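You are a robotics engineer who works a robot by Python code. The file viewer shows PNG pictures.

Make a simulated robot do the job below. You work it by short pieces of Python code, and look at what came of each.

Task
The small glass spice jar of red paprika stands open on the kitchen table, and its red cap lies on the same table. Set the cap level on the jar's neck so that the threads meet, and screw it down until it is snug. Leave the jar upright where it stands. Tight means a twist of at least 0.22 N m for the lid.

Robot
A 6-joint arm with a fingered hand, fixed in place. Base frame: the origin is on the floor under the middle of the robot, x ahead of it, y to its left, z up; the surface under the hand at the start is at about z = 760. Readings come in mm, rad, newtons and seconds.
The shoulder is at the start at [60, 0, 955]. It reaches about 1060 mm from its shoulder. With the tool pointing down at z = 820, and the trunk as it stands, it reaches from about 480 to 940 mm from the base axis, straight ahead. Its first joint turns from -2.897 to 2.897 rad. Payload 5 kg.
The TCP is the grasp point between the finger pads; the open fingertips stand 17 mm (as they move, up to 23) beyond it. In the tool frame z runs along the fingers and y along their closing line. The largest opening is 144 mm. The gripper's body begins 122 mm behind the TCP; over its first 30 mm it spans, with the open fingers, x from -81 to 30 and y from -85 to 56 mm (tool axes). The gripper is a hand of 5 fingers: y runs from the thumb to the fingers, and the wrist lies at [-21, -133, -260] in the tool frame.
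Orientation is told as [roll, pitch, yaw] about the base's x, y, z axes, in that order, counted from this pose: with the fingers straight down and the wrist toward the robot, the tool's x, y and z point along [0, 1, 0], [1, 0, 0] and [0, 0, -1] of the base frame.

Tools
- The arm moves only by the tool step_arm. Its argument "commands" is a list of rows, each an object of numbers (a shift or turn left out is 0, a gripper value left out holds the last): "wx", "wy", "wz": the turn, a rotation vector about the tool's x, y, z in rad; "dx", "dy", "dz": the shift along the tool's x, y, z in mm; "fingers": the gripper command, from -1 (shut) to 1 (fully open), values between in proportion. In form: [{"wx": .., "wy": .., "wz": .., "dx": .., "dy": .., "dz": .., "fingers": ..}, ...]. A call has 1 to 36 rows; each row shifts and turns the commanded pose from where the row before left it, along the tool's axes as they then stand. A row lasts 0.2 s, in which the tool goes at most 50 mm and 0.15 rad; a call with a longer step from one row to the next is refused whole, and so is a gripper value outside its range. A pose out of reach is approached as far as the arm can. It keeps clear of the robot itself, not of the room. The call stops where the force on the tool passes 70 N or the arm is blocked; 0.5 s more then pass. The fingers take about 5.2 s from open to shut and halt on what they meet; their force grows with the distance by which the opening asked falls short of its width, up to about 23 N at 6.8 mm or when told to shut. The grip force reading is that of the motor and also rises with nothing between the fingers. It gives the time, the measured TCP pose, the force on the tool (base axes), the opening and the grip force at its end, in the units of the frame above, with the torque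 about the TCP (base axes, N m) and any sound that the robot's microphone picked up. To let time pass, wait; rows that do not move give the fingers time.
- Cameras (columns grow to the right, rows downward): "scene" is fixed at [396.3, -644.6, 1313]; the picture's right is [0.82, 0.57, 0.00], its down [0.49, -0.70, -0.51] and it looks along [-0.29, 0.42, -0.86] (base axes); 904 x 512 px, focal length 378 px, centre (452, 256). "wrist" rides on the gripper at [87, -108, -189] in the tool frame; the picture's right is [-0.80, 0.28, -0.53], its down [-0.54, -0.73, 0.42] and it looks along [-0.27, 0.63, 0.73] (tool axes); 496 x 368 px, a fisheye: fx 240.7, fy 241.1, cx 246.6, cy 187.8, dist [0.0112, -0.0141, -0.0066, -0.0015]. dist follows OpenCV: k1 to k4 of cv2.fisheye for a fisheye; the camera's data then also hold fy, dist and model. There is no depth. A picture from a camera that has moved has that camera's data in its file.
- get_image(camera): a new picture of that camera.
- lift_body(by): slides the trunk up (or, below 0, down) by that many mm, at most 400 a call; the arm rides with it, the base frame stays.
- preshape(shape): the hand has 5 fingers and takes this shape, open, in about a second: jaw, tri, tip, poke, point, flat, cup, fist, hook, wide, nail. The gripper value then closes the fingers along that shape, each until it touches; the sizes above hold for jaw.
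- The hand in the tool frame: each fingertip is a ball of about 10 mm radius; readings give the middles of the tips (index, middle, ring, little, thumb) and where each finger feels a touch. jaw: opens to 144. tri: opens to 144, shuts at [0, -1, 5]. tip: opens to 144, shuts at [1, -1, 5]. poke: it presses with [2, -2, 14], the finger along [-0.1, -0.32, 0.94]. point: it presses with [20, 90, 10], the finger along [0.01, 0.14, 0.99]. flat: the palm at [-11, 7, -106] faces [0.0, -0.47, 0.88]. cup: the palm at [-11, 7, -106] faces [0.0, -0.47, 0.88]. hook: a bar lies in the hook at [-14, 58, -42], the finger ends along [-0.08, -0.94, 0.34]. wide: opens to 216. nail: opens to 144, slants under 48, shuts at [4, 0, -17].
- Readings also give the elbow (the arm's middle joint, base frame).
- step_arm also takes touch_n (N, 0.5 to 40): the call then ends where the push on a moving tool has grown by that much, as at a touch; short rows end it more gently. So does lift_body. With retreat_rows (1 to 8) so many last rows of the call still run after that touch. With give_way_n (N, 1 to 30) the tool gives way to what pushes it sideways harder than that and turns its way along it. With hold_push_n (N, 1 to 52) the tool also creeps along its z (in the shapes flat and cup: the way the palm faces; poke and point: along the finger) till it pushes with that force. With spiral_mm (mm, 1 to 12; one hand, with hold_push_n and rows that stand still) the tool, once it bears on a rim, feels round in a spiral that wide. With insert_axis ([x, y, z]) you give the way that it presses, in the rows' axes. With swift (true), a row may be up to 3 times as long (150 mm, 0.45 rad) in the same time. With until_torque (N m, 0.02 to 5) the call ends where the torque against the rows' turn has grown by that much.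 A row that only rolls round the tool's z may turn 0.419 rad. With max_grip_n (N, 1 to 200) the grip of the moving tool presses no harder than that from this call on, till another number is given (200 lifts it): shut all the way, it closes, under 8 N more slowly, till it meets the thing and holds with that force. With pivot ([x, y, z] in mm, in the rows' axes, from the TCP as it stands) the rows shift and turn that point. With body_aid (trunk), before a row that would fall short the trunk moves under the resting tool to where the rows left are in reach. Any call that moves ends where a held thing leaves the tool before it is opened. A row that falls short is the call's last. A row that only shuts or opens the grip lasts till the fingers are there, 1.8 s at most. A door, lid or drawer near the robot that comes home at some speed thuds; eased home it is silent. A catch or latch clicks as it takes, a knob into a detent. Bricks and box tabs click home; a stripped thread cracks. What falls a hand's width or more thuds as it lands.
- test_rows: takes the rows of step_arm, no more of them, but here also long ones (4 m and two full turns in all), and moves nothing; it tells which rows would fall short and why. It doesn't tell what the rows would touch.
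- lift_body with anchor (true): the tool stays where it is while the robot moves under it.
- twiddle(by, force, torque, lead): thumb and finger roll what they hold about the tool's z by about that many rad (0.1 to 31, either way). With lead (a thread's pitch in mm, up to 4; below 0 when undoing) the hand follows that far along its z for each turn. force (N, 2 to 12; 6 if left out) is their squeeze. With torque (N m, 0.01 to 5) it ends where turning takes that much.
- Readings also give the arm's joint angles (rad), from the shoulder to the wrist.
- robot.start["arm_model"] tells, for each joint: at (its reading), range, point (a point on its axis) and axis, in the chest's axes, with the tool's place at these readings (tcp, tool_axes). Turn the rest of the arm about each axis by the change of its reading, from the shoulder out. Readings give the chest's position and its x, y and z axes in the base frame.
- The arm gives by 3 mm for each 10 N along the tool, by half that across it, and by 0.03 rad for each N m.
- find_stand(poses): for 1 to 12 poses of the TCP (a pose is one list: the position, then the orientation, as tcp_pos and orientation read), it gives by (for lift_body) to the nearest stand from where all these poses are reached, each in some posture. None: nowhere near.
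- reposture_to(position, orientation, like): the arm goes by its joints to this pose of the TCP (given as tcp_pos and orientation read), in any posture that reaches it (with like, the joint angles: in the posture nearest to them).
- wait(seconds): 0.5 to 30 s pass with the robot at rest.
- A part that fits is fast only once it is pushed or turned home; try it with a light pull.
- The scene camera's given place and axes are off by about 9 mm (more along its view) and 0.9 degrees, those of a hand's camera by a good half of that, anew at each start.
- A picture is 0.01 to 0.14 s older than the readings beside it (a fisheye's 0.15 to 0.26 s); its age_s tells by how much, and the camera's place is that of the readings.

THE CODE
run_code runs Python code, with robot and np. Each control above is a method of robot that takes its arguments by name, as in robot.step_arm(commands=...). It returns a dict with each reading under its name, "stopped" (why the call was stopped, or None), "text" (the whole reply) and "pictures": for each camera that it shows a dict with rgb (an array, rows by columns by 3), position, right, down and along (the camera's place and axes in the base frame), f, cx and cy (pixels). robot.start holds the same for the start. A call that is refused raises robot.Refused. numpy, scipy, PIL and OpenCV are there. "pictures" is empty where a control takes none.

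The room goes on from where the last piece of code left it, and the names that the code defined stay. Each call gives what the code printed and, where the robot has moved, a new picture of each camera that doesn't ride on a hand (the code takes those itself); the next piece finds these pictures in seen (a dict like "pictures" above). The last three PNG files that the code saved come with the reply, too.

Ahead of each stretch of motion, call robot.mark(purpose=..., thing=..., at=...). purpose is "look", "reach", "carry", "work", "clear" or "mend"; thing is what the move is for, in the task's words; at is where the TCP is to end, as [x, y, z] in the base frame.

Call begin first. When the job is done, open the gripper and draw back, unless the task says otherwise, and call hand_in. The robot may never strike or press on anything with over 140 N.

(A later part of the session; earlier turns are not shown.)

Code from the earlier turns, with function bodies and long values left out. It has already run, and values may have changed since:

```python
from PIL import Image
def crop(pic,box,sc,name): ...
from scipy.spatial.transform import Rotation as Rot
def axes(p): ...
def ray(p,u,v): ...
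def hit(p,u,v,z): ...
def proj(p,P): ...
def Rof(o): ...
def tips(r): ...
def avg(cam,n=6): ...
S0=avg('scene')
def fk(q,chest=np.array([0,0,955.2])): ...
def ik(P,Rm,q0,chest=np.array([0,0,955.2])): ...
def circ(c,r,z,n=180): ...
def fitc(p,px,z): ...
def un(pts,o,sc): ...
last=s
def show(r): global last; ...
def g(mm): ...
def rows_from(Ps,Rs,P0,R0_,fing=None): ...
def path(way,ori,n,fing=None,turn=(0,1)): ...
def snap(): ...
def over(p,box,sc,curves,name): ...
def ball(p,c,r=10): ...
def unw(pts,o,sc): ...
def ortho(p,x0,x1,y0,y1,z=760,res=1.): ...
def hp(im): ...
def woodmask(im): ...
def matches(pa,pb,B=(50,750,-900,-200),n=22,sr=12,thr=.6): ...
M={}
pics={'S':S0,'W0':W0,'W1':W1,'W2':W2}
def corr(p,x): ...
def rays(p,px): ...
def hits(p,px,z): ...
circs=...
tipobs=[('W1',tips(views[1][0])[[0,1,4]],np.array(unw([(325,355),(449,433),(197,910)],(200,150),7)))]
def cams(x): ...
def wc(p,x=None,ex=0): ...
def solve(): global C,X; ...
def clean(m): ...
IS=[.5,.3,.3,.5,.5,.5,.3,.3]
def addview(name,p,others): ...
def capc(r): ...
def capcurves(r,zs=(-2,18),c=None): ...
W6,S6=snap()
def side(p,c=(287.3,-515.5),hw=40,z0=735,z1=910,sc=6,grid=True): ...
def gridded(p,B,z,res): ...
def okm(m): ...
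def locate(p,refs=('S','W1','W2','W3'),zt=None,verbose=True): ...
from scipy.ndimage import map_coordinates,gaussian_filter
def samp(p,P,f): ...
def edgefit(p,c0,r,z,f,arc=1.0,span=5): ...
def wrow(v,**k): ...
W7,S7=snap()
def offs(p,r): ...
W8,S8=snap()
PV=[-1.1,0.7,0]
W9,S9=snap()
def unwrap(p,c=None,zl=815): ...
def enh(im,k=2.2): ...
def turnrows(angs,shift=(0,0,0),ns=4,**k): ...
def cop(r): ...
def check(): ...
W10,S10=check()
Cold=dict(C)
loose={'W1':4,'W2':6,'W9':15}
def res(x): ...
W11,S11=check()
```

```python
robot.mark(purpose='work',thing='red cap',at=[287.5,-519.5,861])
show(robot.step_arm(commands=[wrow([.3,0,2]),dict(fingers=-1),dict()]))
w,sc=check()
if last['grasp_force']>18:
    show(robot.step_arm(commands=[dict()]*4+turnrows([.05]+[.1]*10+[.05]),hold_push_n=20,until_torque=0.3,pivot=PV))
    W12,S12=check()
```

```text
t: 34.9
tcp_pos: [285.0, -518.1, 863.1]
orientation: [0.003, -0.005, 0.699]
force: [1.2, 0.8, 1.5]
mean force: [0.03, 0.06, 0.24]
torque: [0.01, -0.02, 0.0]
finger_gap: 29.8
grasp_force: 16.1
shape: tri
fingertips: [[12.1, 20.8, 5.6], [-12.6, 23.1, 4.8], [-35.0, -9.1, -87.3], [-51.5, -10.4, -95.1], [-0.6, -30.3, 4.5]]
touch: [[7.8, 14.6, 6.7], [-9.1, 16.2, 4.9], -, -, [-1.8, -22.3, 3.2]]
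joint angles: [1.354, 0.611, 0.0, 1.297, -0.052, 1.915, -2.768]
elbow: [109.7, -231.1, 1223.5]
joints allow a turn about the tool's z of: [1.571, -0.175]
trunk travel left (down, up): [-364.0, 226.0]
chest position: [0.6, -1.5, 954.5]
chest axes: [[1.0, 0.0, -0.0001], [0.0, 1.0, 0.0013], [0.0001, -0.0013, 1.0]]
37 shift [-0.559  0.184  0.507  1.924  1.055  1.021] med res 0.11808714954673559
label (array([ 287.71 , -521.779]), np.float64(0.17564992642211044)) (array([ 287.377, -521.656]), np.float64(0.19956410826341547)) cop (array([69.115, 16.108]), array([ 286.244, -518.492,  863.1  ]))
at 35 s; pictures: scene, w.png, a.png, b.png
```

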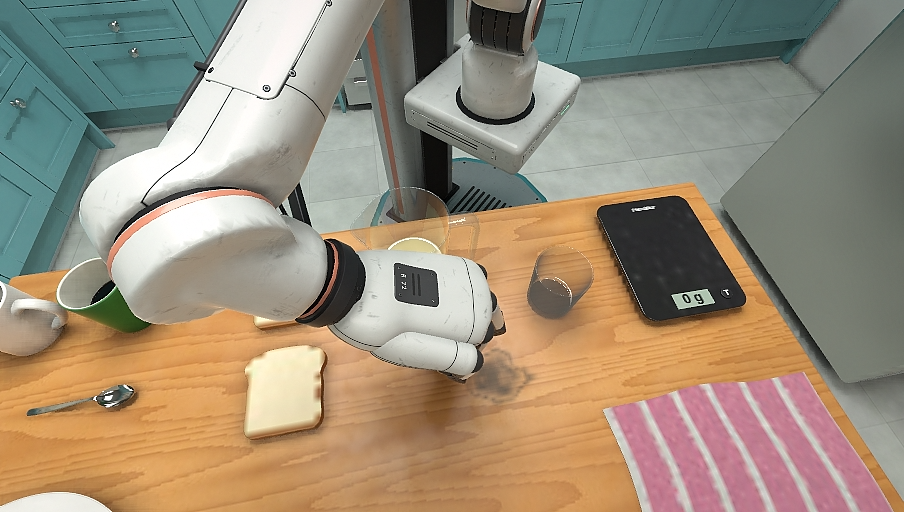

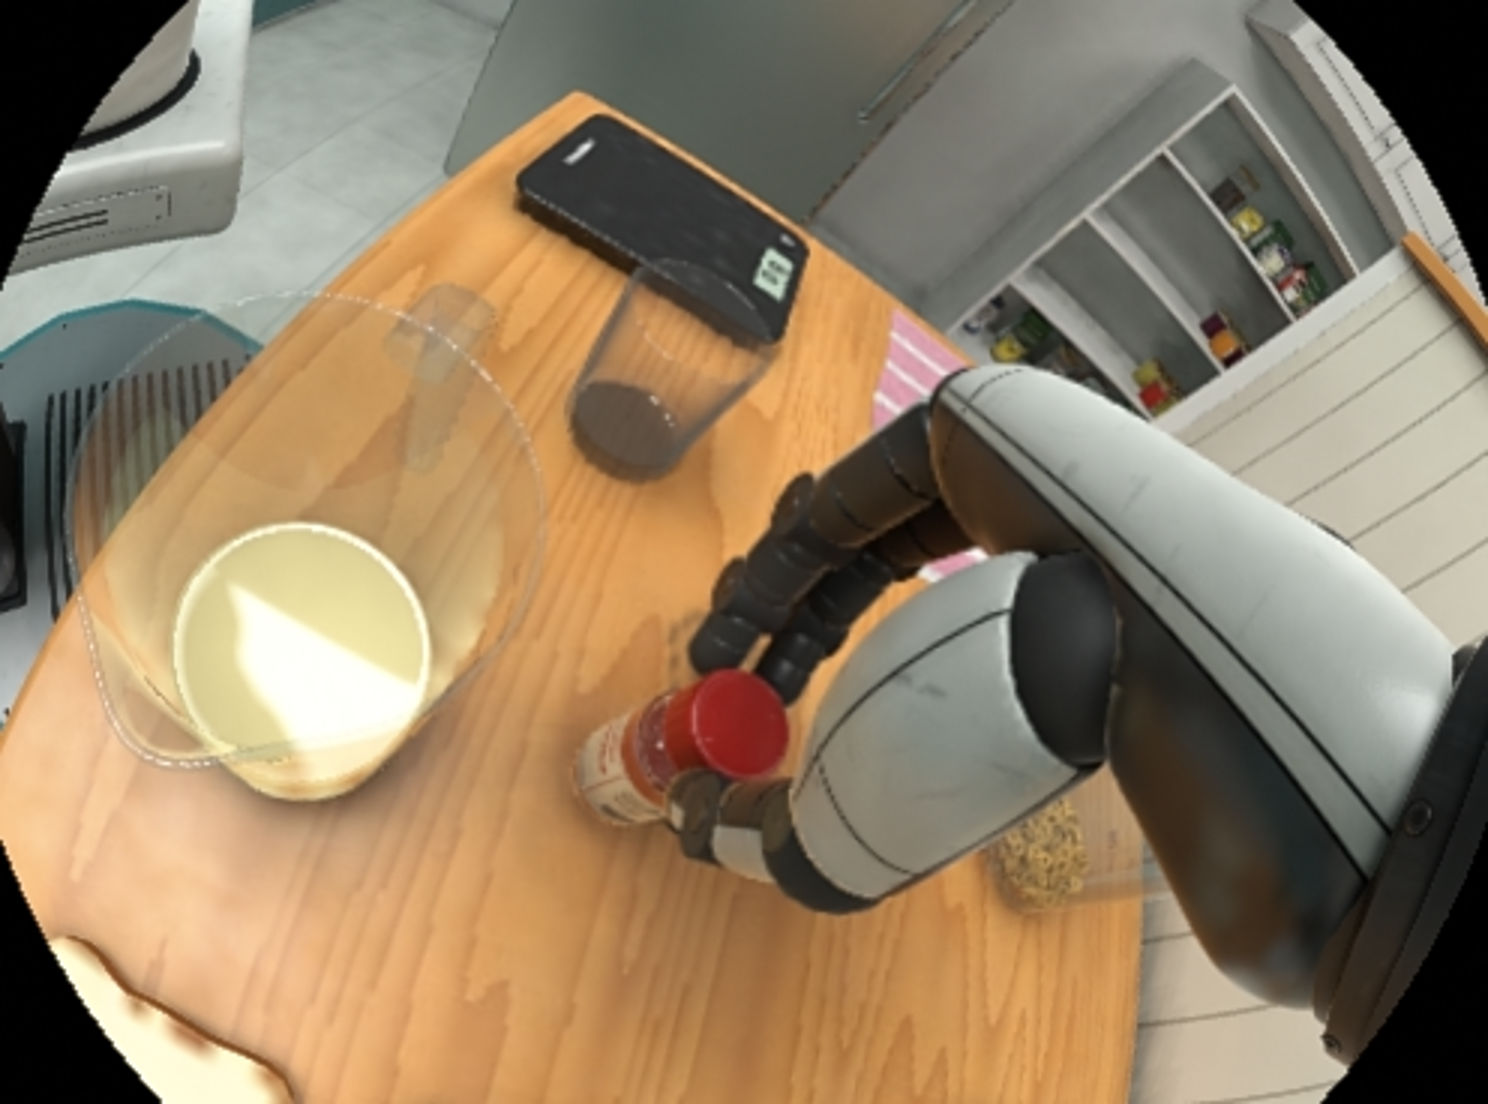

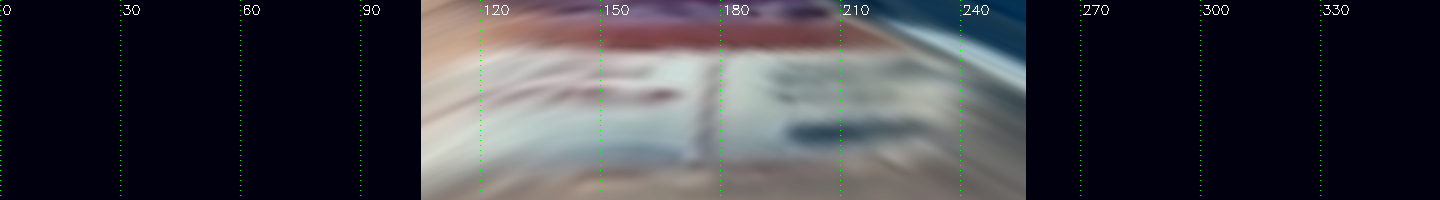

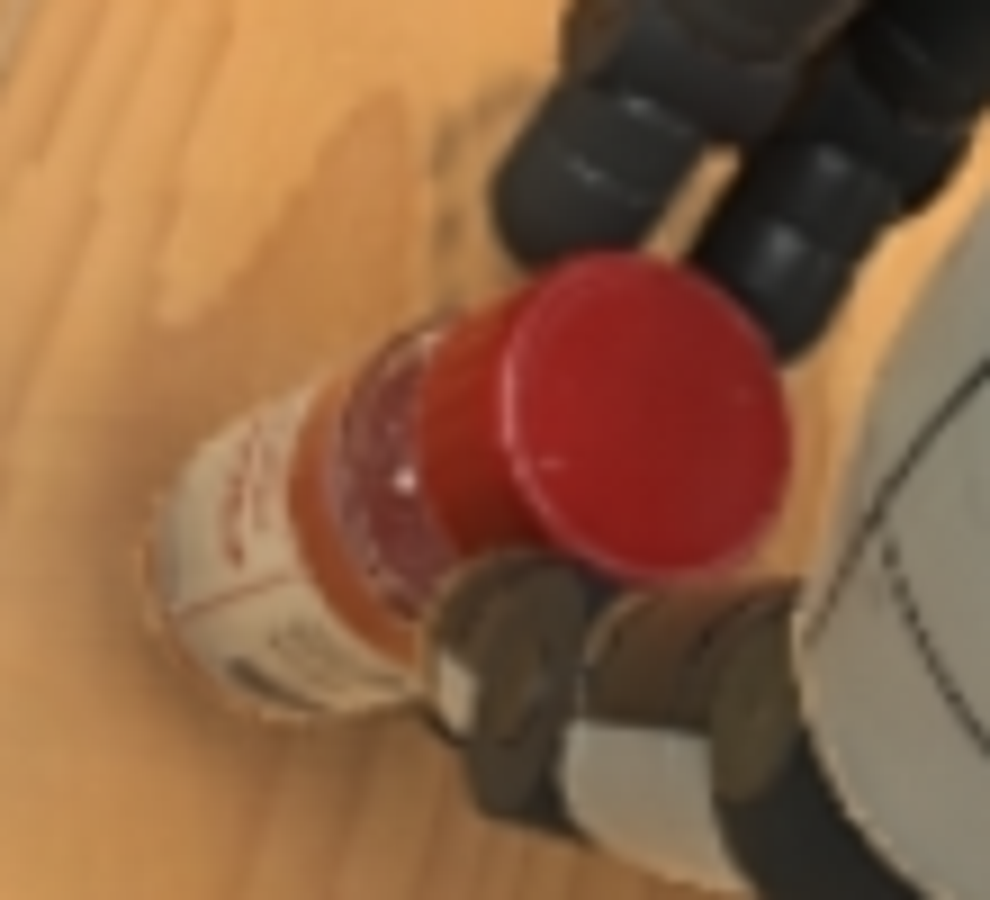

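```python
print(capc(last))
show(robot.step_arm(commands=[wrow([1.2,.7,0]),wrow([1.2,.7,0])]+[dict()]*5,hold_push_n=14))
print(capc(last))
PV=[float(v) for v in capc(last)[0]]+[0]
W12,S12=check()
```

```text
(array([-2.544, -2.689]), np.float64(27.67976672969518))
t: 36.4
tcp_pos: [288.0, -515.6, 860.7]
orientation: [0.0, -0.002, 0.696]
force: [-1.9, -0.1, 14.0]
mean force: [-1.93, 0.42, 13.55]
torque: [-0.06, 0.05, -0.03]
finger_gap: 31.0
grasp_force: 23.2
shape: tri
fingertips: [[13.0, 20.4, 5.0], [-12.6, 23.1, 4.8], [-36.1, -6.7, -93.0], [-52.1, -8.0, -100.2], [0.5, -28.9, 2.7]]
touch: [[8.1, 14.6, 4.8], [-9.2, 16.6, 4.7], -, -, [-1.2, -20.9, 2.2]]
joint angles: [1.347, 0.609, 0.0, 1.307, -0.042, 1.895, -2.758]
elbow: [113.6, -230.8, 1223.8]
joints allow a turn about the tool's z of: [1.571, -0.175]
trunk travel left (down, up): [-364.0, 226.0]
chest position: [-0.6, -0.3, 954.9]
chest axes: [[1.0, 0.0, 0.0003], [0.0, 1.0, 0.0008], [-0.0003, -0.0008, 1.0]]
(array([-2.3  , -1.955]), np.float64(27.08977870725478))
35 shift [-0.048 -1.291  0.291 -0.565  1.268  0.053] med res 0.1019522586218642
label (array([ 288.987, -518.932]), np.float64(0.20127043620745527)) (array([ 289.018, -520.261]), np.float64(0.18877939670394572)) cop (array([10.779, -4.552]), array([ 287.974, -518.619,  860.696]))
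at 36 s; pictures: scene, w.png, a.png, b.png
```

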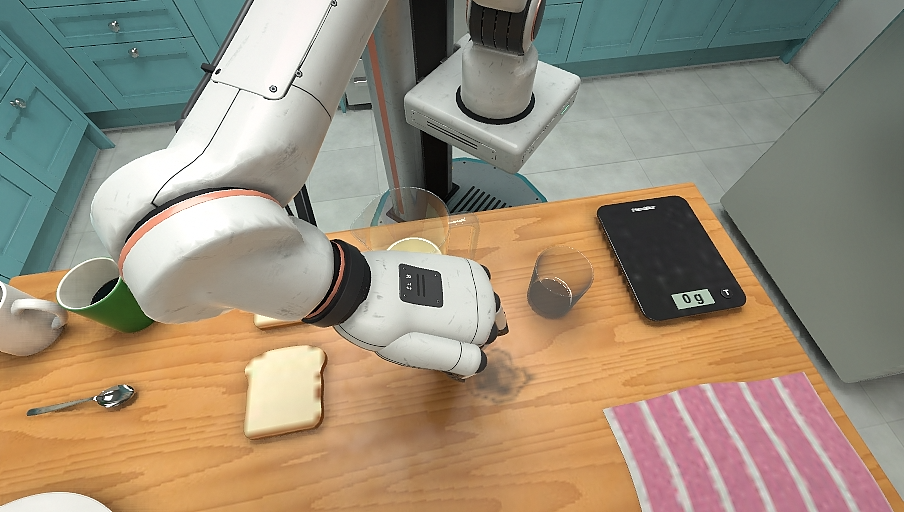

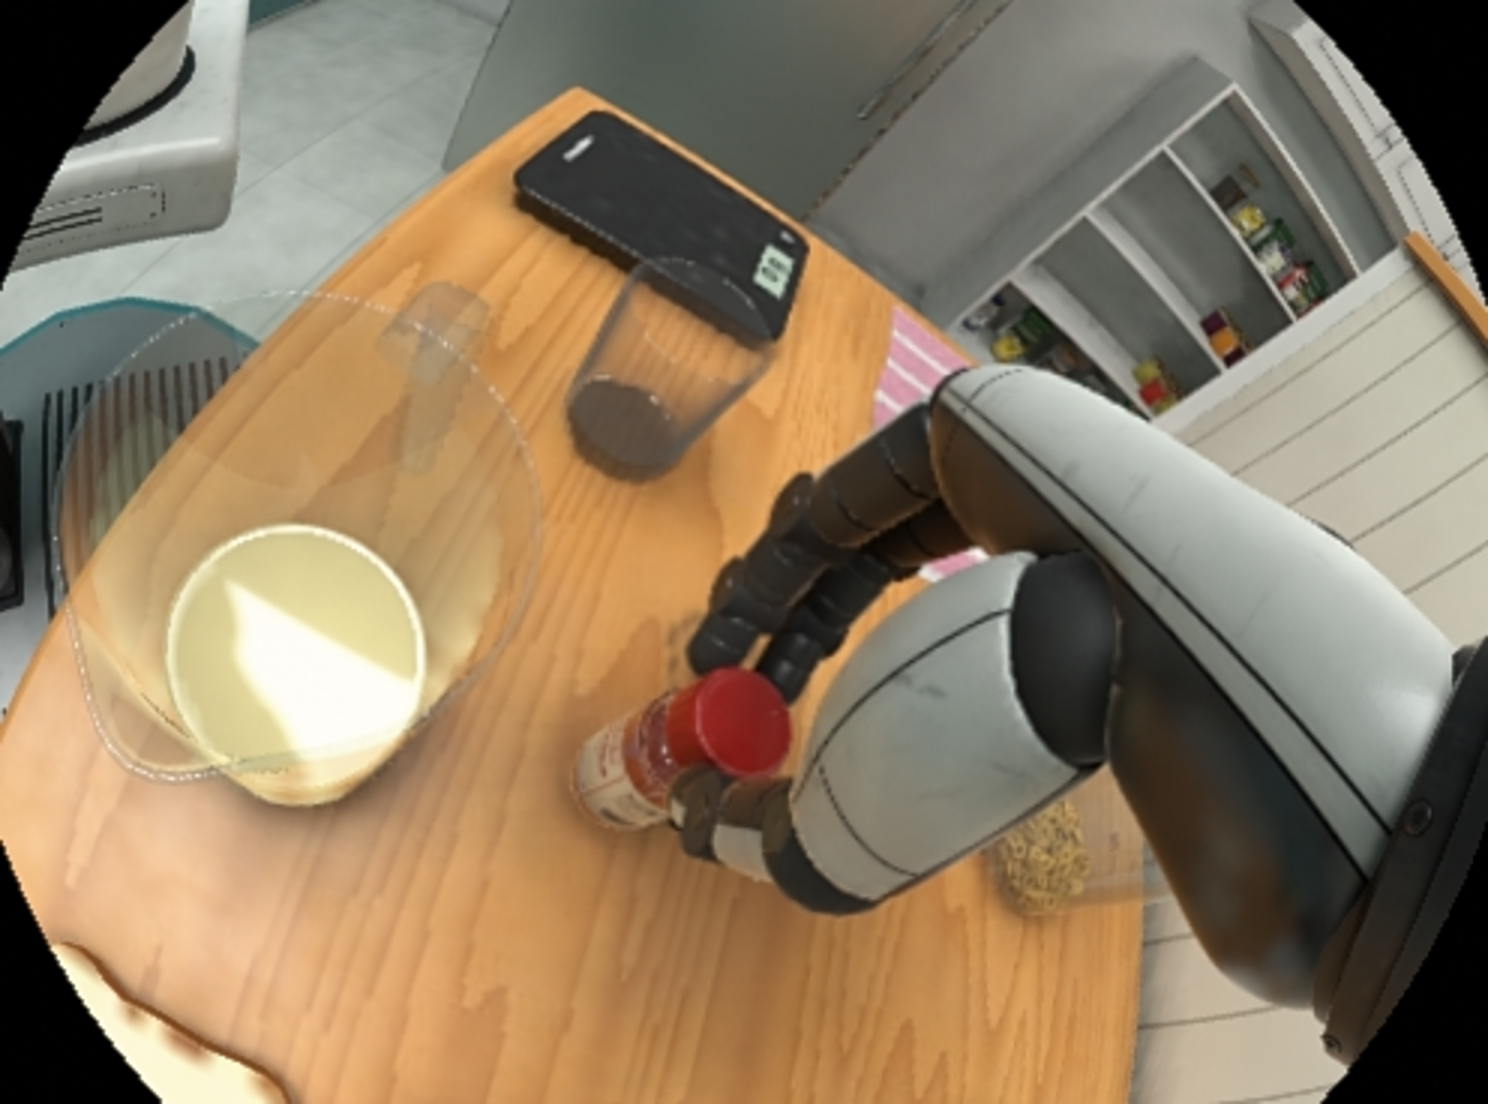

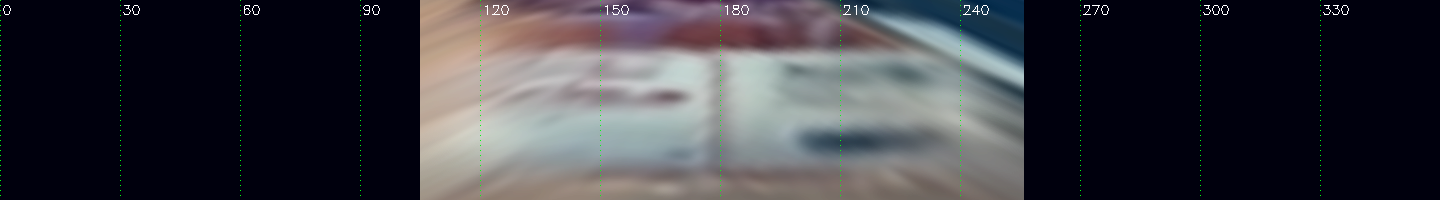

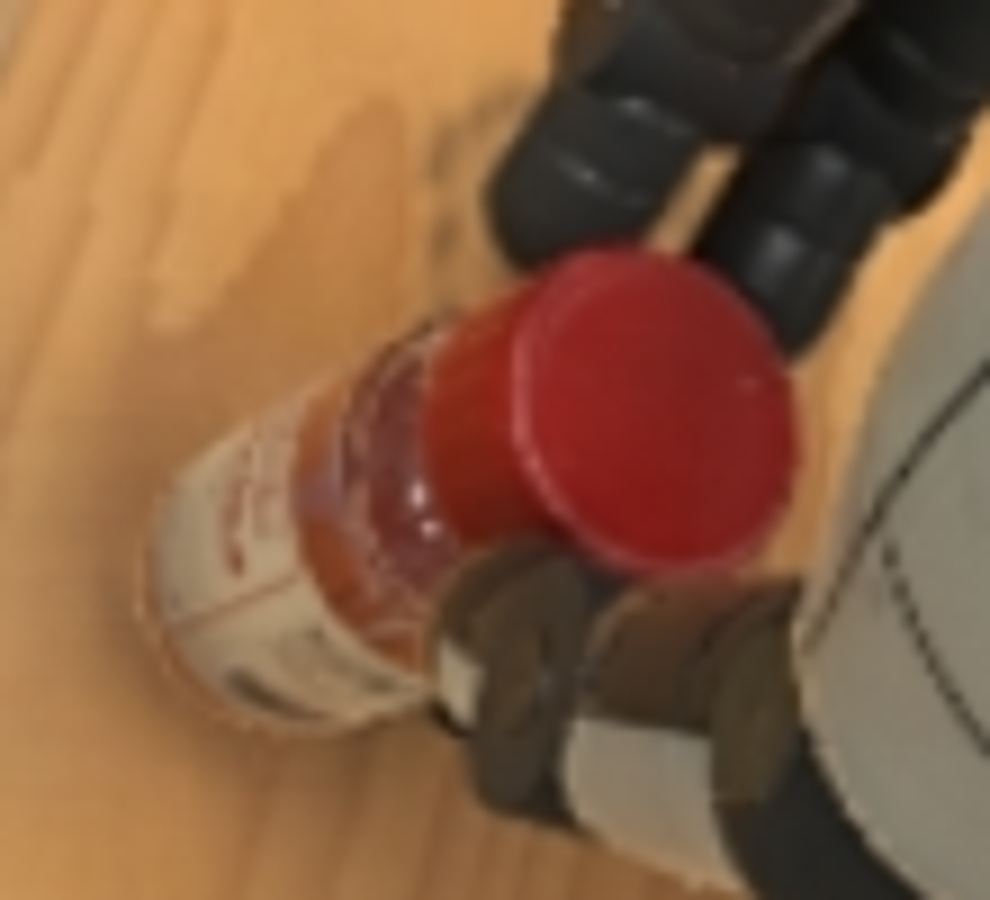

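```python
PV=[-2.3,-2.2,0]
robot.mark(purpose='work',thing='red cap',at=[290,-518,859])
show(robot.step_arm(commands=turnrows([.02,.04]+[.07]*16+[.04],(-.5,0,0))+[dict()],hold_push_n=20,until_torque=0.3,pivot=PV))
print(capc(last))
W13,S13=check()
```

```text
t: 40.8
tcp_pos: [292.6, -519.3, 858.9]
orientation: [0.002, -0.008, -0.523]
force: [1.1, 1.2, 18.5]
torque: [0.0, 0.09, 0.04]
finger_gap: 31.4
grasp_force: 23.2
shape: tri
fingertips: [[13.0, 20.4, 5.0], [-12.6, 23.1, 4.8], [-36.1, -6.7, -93.0], [-52.1, -8.0, -100.2], [-1.0, -28.7, 3.5]]
touch: [[8.7, 14.9, 4.5], [-7.4, 17.7, 4.5], -, -, [-2.0, -21.1, 2.7]]
joint angles: [1.354, 0.201, 0.0, 1.904, 0.541, 0.831, -1.555]
elbow: [84.6, -106.4, 1294.9]
joints allow a turn about the tool's z of: [0.349, -1.396]
trunk travel left (down, up): [-364.0, 226.0]
chest position: [-0.6, -0.5, 954.9]
chest axes: [[1.0, 0.0, 0.0004], [0.0, 1.0, 0.0001], [-0.0004, -0.0001, 1.0]]
(array([-2.283, -1.788]), np.float64(26.942171921480558))
178 shift [0.52  0.065 0.336 0.648 1.295 7.087] med res 0.0790931077256829
label (array([ 288.339, -522.367]), np.float64(0.18563062740149244)) (array([ 288.939, -522.423]), np.float64(0.179131287818277)) cop (array([-7.732, -5.567]), array([ 289.545, -520.194,  858.878]))
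at 41 s; pictures: scene, w.png, a.png, b.png
```

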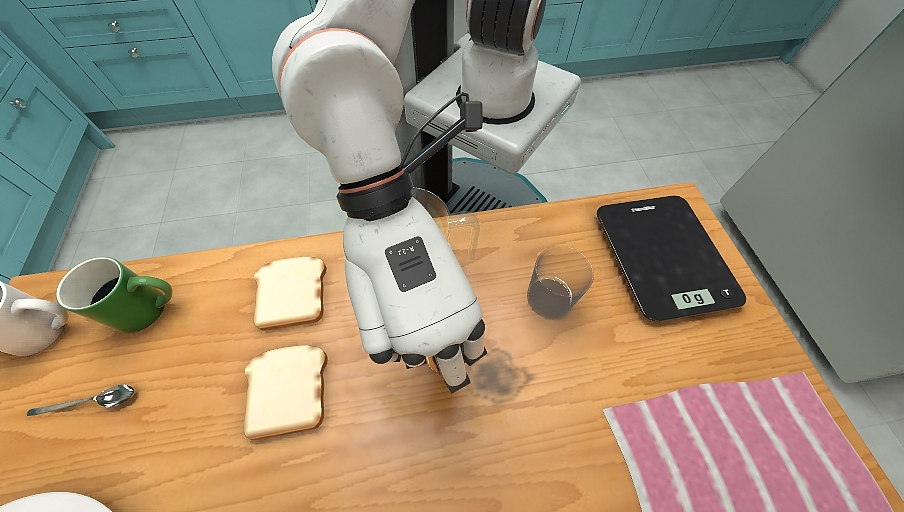

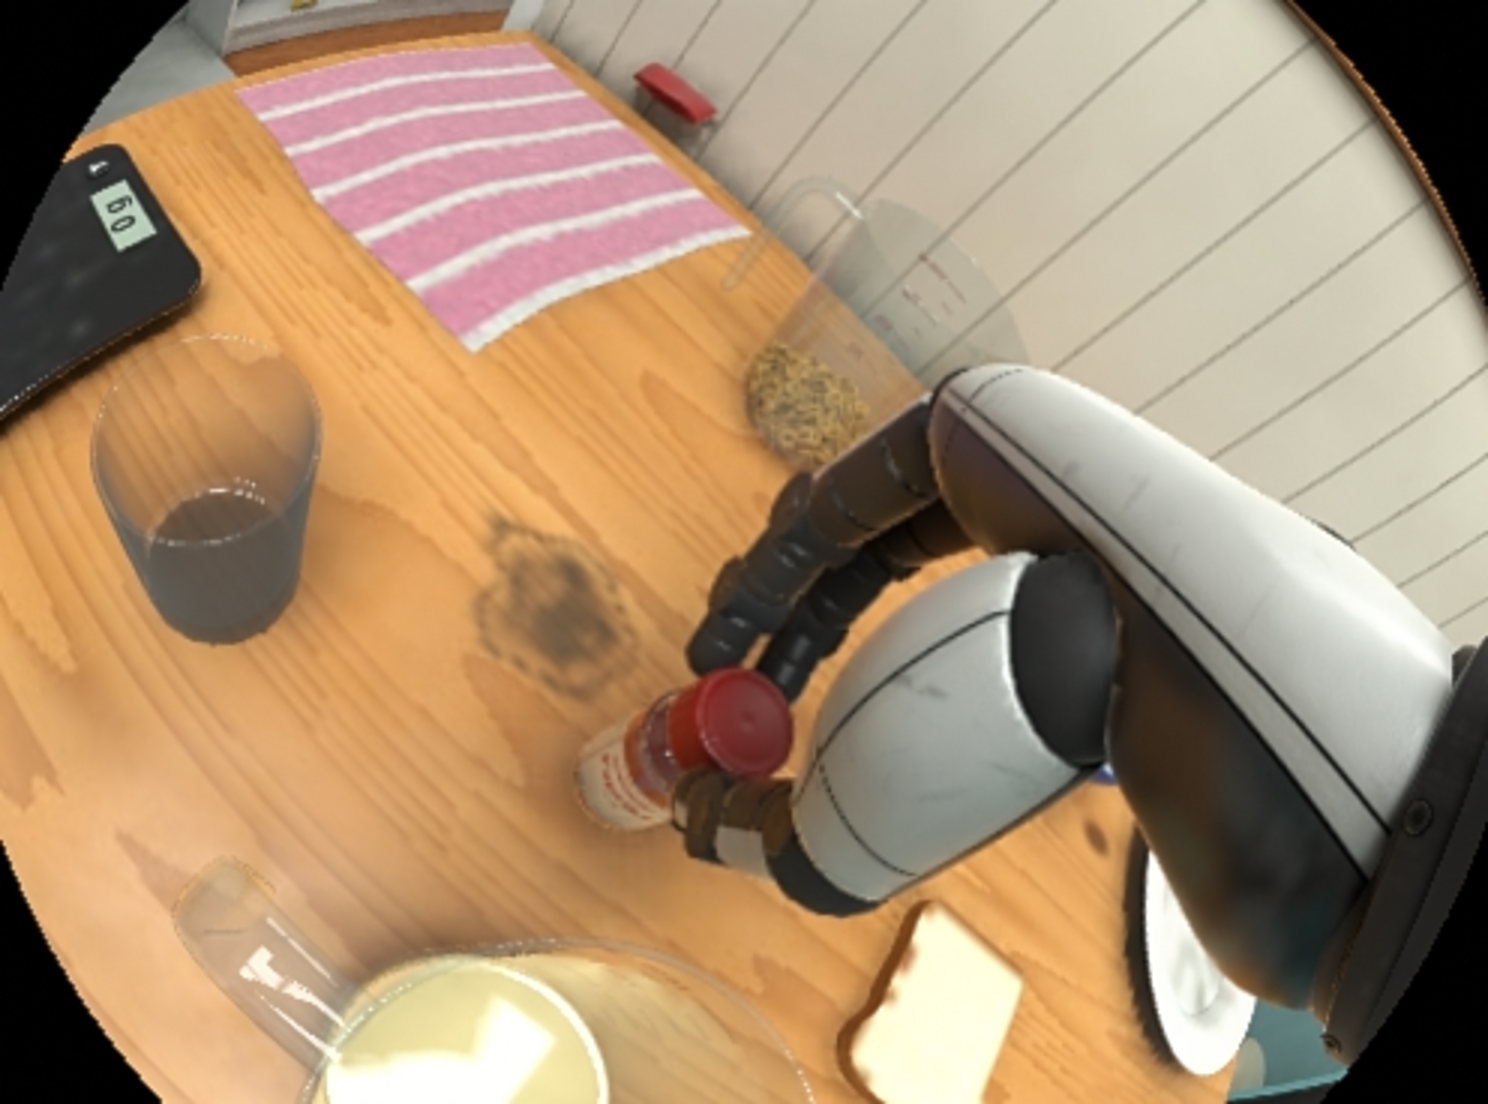

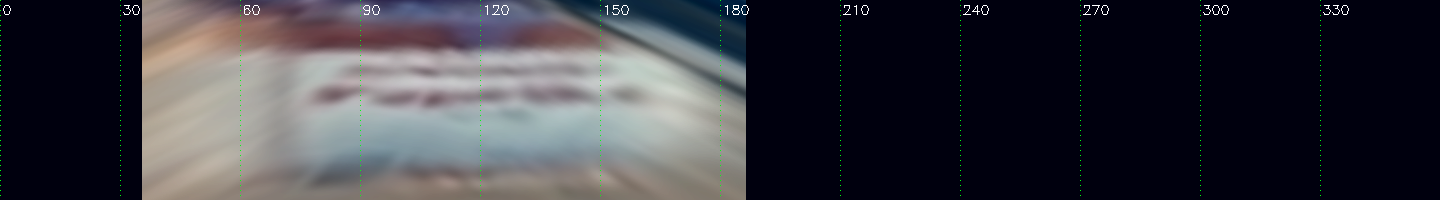

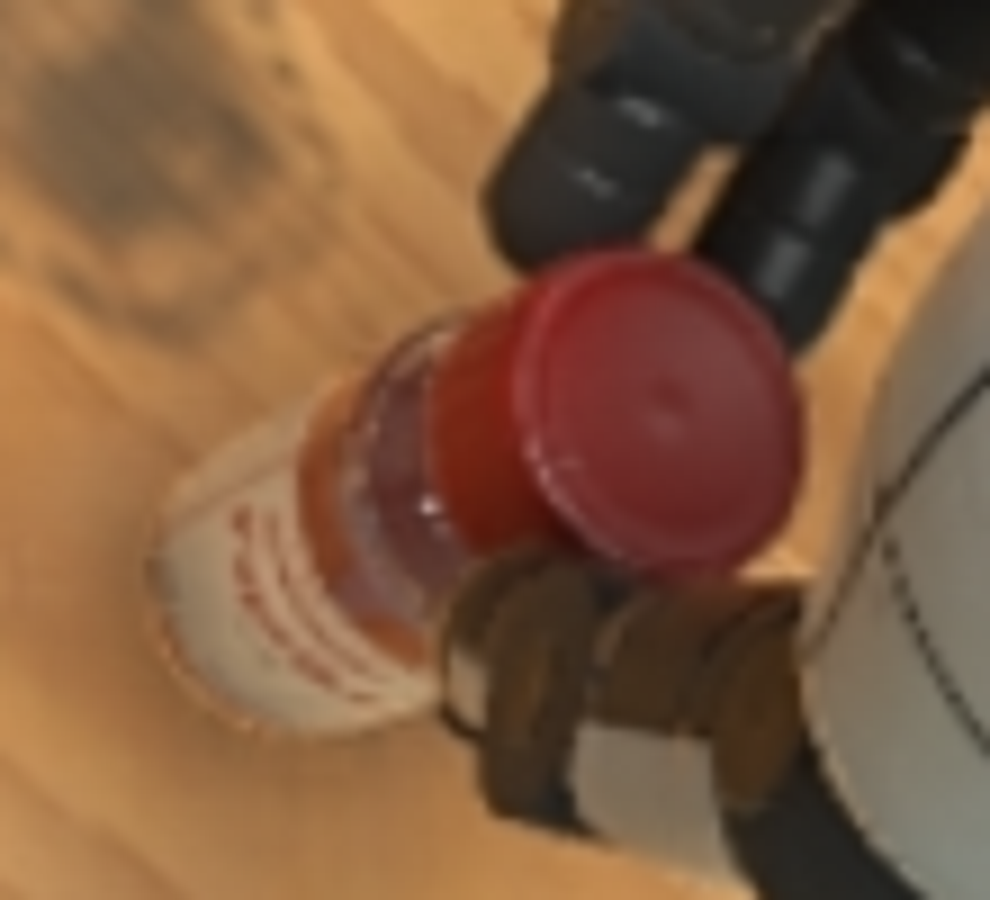

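```python
robot.mark(purpose='work',thing='red cap',at=[290,-521,858])
show(robot.step_arm(commands=turnrows([.04]+[.065]*15+[.04],(-.3,1,0),ns=10)+[dict()],hold_push_n=22,until_torque=0.28,pivot=PV))
print(capc(last))
W14,S14=check()
```

```text
t: 44.8
tcp_pos: [290.9, -521.6, 858.4]
orientation: [0.007, -0.004, -1.575]
force: [1.8, -0.1, 22.5]
torque: [0.06, 0.04, 0.04]
finger_gap: 31.5
grasp_force: 23.4
shape: tri
fingertips: [[13.0, 20.4, 5.0], [-12.6, 23.1, 4.8], [-36.1, -6.7, -93.0], [-52.1, -8.0, -100.2], [-2.2, -28.6, 3.3]]
touch: [[9.0, 14.2, 4.7], [-8.6, 16.6, 4.7], -, -, [-2.5, -22.0, 2.8]]
joint angles: [1.079, 0.098, 0.0, 2.037, -0.775, 0.581, 0.827]
elbow: [94.4, -63.3, 1302.7]
joints allow a turn about the tool's z of: [3.491, -0.175]
trunk travel left (down, up): [-364.0, 226.0]
chest position: [-0.6, -0.3, 954.9]
chest axes: [[1.0, 0.0, 0.0003], [0.0, 1.0, -0.0001], [-0.0003, 0.0001, 1.0]]
(array([-2.275, -1.719]), np.float64(26.881001412639552))
201 shift [ 0.44  -0.289  0.442 -0.808 -0.496  4.36 ] med res 0.06345981125834045
label (array([ 287.786, -522.151]), np.float64(0.1421926755755977)) (array([ 288.101, -522.586]), np.float64(1.4351948994365407)) cop (array([-7.415,  0.898]), array([ 288.609, -519.39 ,  858.375]))
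at 45 s; pictures: scene, w.png, a.png, b.png
```

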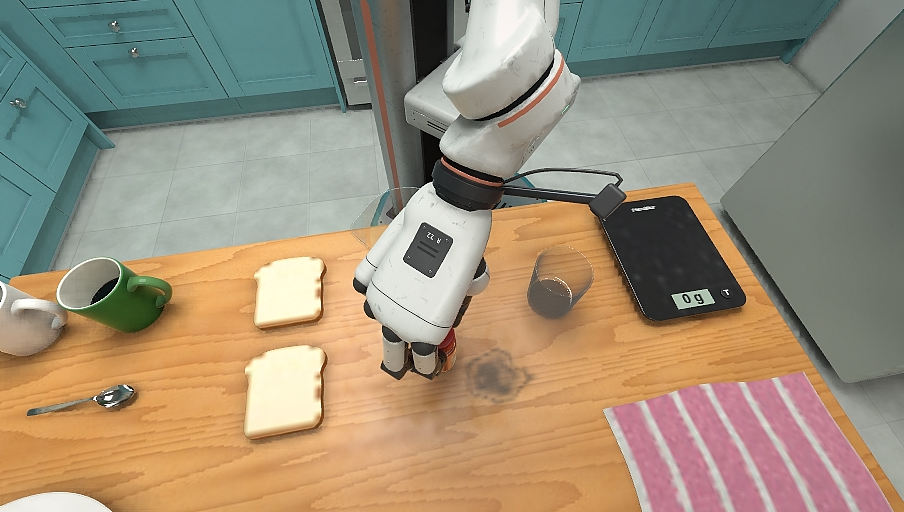

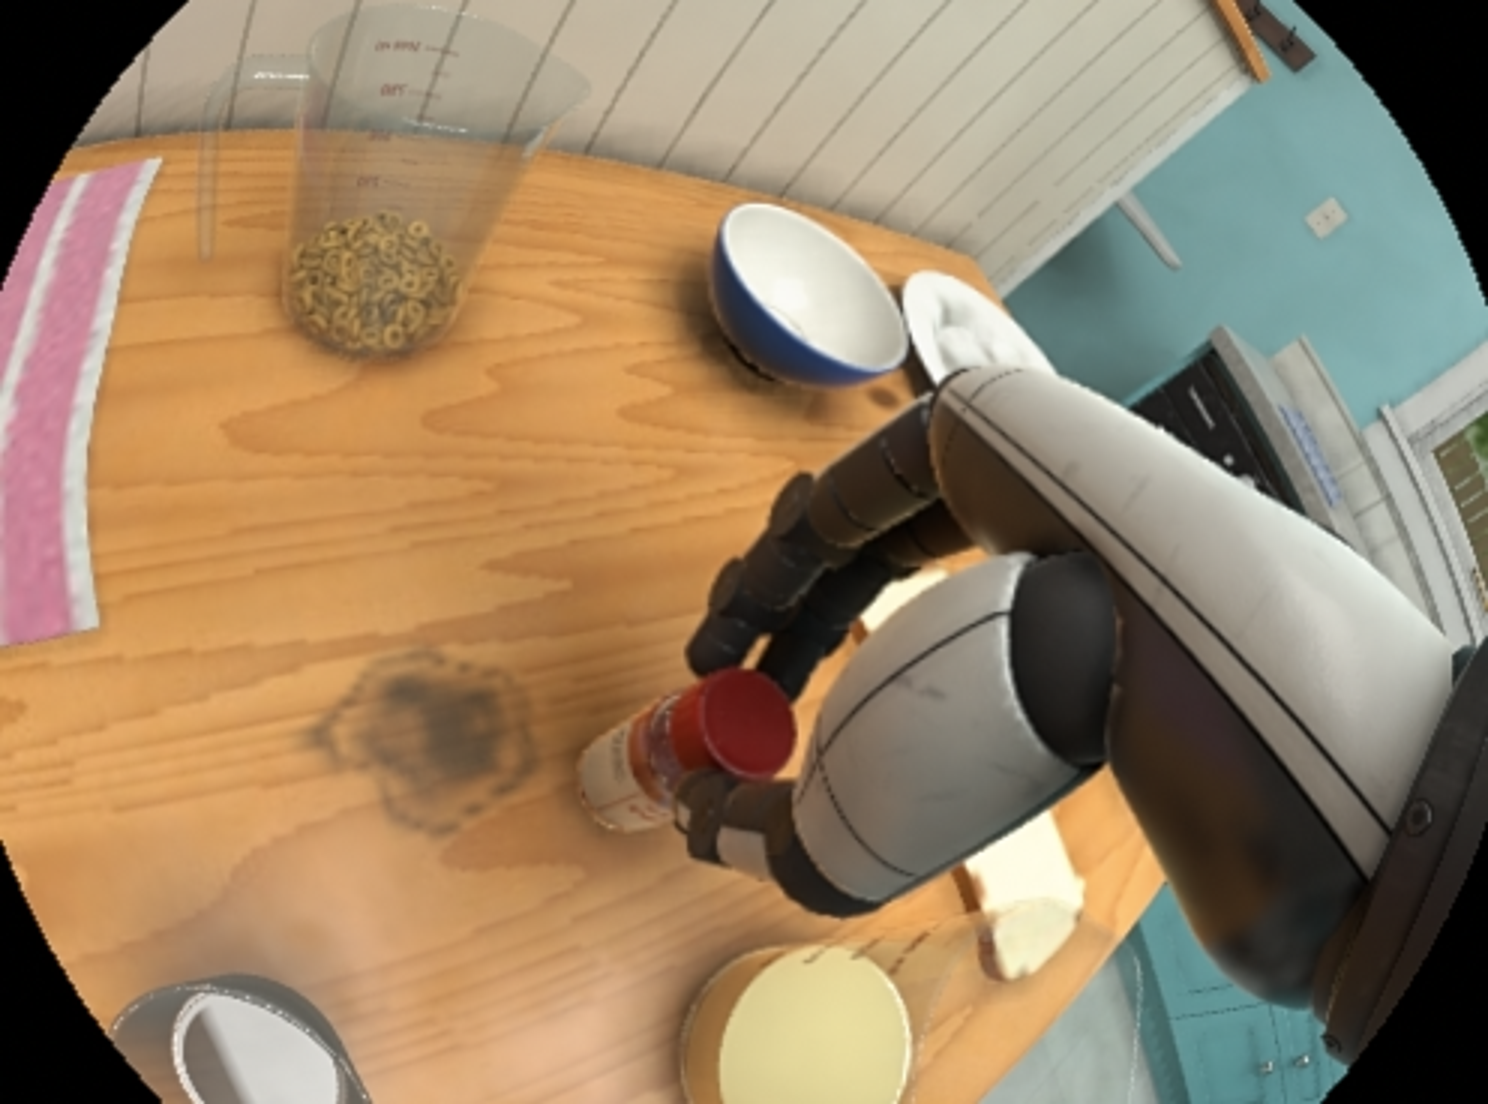

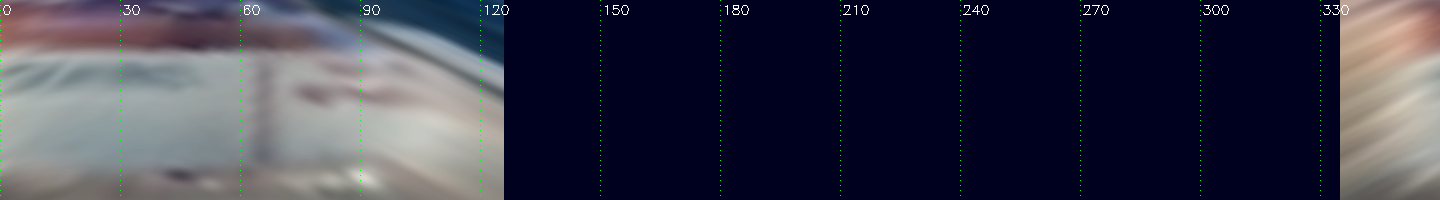

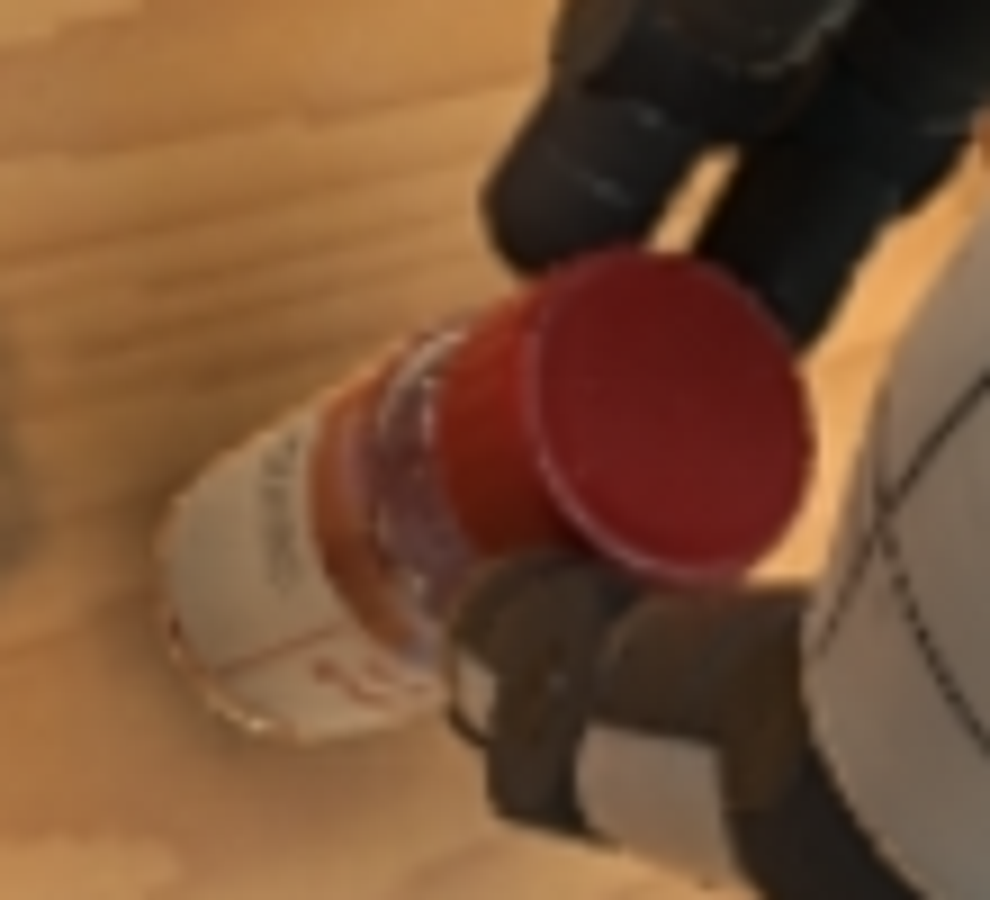

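```python
J=np.array([288.7,-520.6]);PV=[-2.3,-2.0,0]
Tn=J-(Rof([0,0,.7])@np.array([-.4,1,0]))[:2]
Tp=(np.array(last['tcp_pos'])+Rof(last['orientation'])@np.array(PV)-Rof([0,0,.7])@np.array(PV))[:2]
print(Tn,Tp)
robot.mark(purpose='work',thing='red cap',at=[float(Tn[0]),float(Tn[1]),864])
sh=np.r_[Tn-Tp+[.3,-.5],6]
rows=[dict(dz=-4),dict(dz=-4.5),dict(fingers=g(52))]+turnrows([-a for a in [.08,.16]+[.225]*8+[.14,.07,.03]],sh,ns=10)+[dict(),dict()]
show(robot.step_arm(commands=rows,pivot=PV))
W15,S15=check()
over(wc(W15),(175,185,285,300),8,[ball(W15,c) for c in tips(last)[[0,1,4]]]+capcurves(last,zs=(-1,18.5),c=[-.4,1]),'b.png')
```

```text
[ 287.677 -520.938] [ 288.656 -516.543]
t: 49.6
tcp_pos: [285.6, -521.9, 861.1]
orientation: [-0.002, -0.003, 0.707]
force: [0.4, 0.5, -0.1]
mean force: [-0.48, -0.15, 0.26]
torque: [0.0, 0.03, -0.01]
finger_gap: 51.8
grasp_force: 0.0
shape: tri
fingertips: [[11.6, 35.8, 4.7], [-12.1, 36.1, 5.2], [-34.8, -10.6, -77.0], [-50.4, -11.5, -88.0], [0.2, -37.3, 3.5]]
joint angles: [1.353, 0.621, 0.0, 1.285, -0.056, 1.916, -2.777]
elbow: [110.6, -232.8, 1220.1]
joints allow a turn about the tool's z of: [1.571, -0.175]
trunk travel left (down, up): [-364.0, 226.0]
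chest position: [-0.0, -2.1, 953.8]
chest axes: [[1.0, 0.0, -0.0001], [0.0, 1.0, 0.0014], [0.0001, -0.0014, 1.0]]
40 shift [ 0.265 -0.499  1.051 -3.214  0.421 -0.572] med res 0.0882047266061079
label (array([ 288.366, -523.34 ]), np.float64(1.4926430613381236)) (array([ 287.534, -526.595]), np.float64(1.2975622772449238)) cop (array([72.581, 61.779]), array([ 285.573, -524.948,  861.099]))
at 50 s; pictures: scene, w.png, a.png, b.png
```

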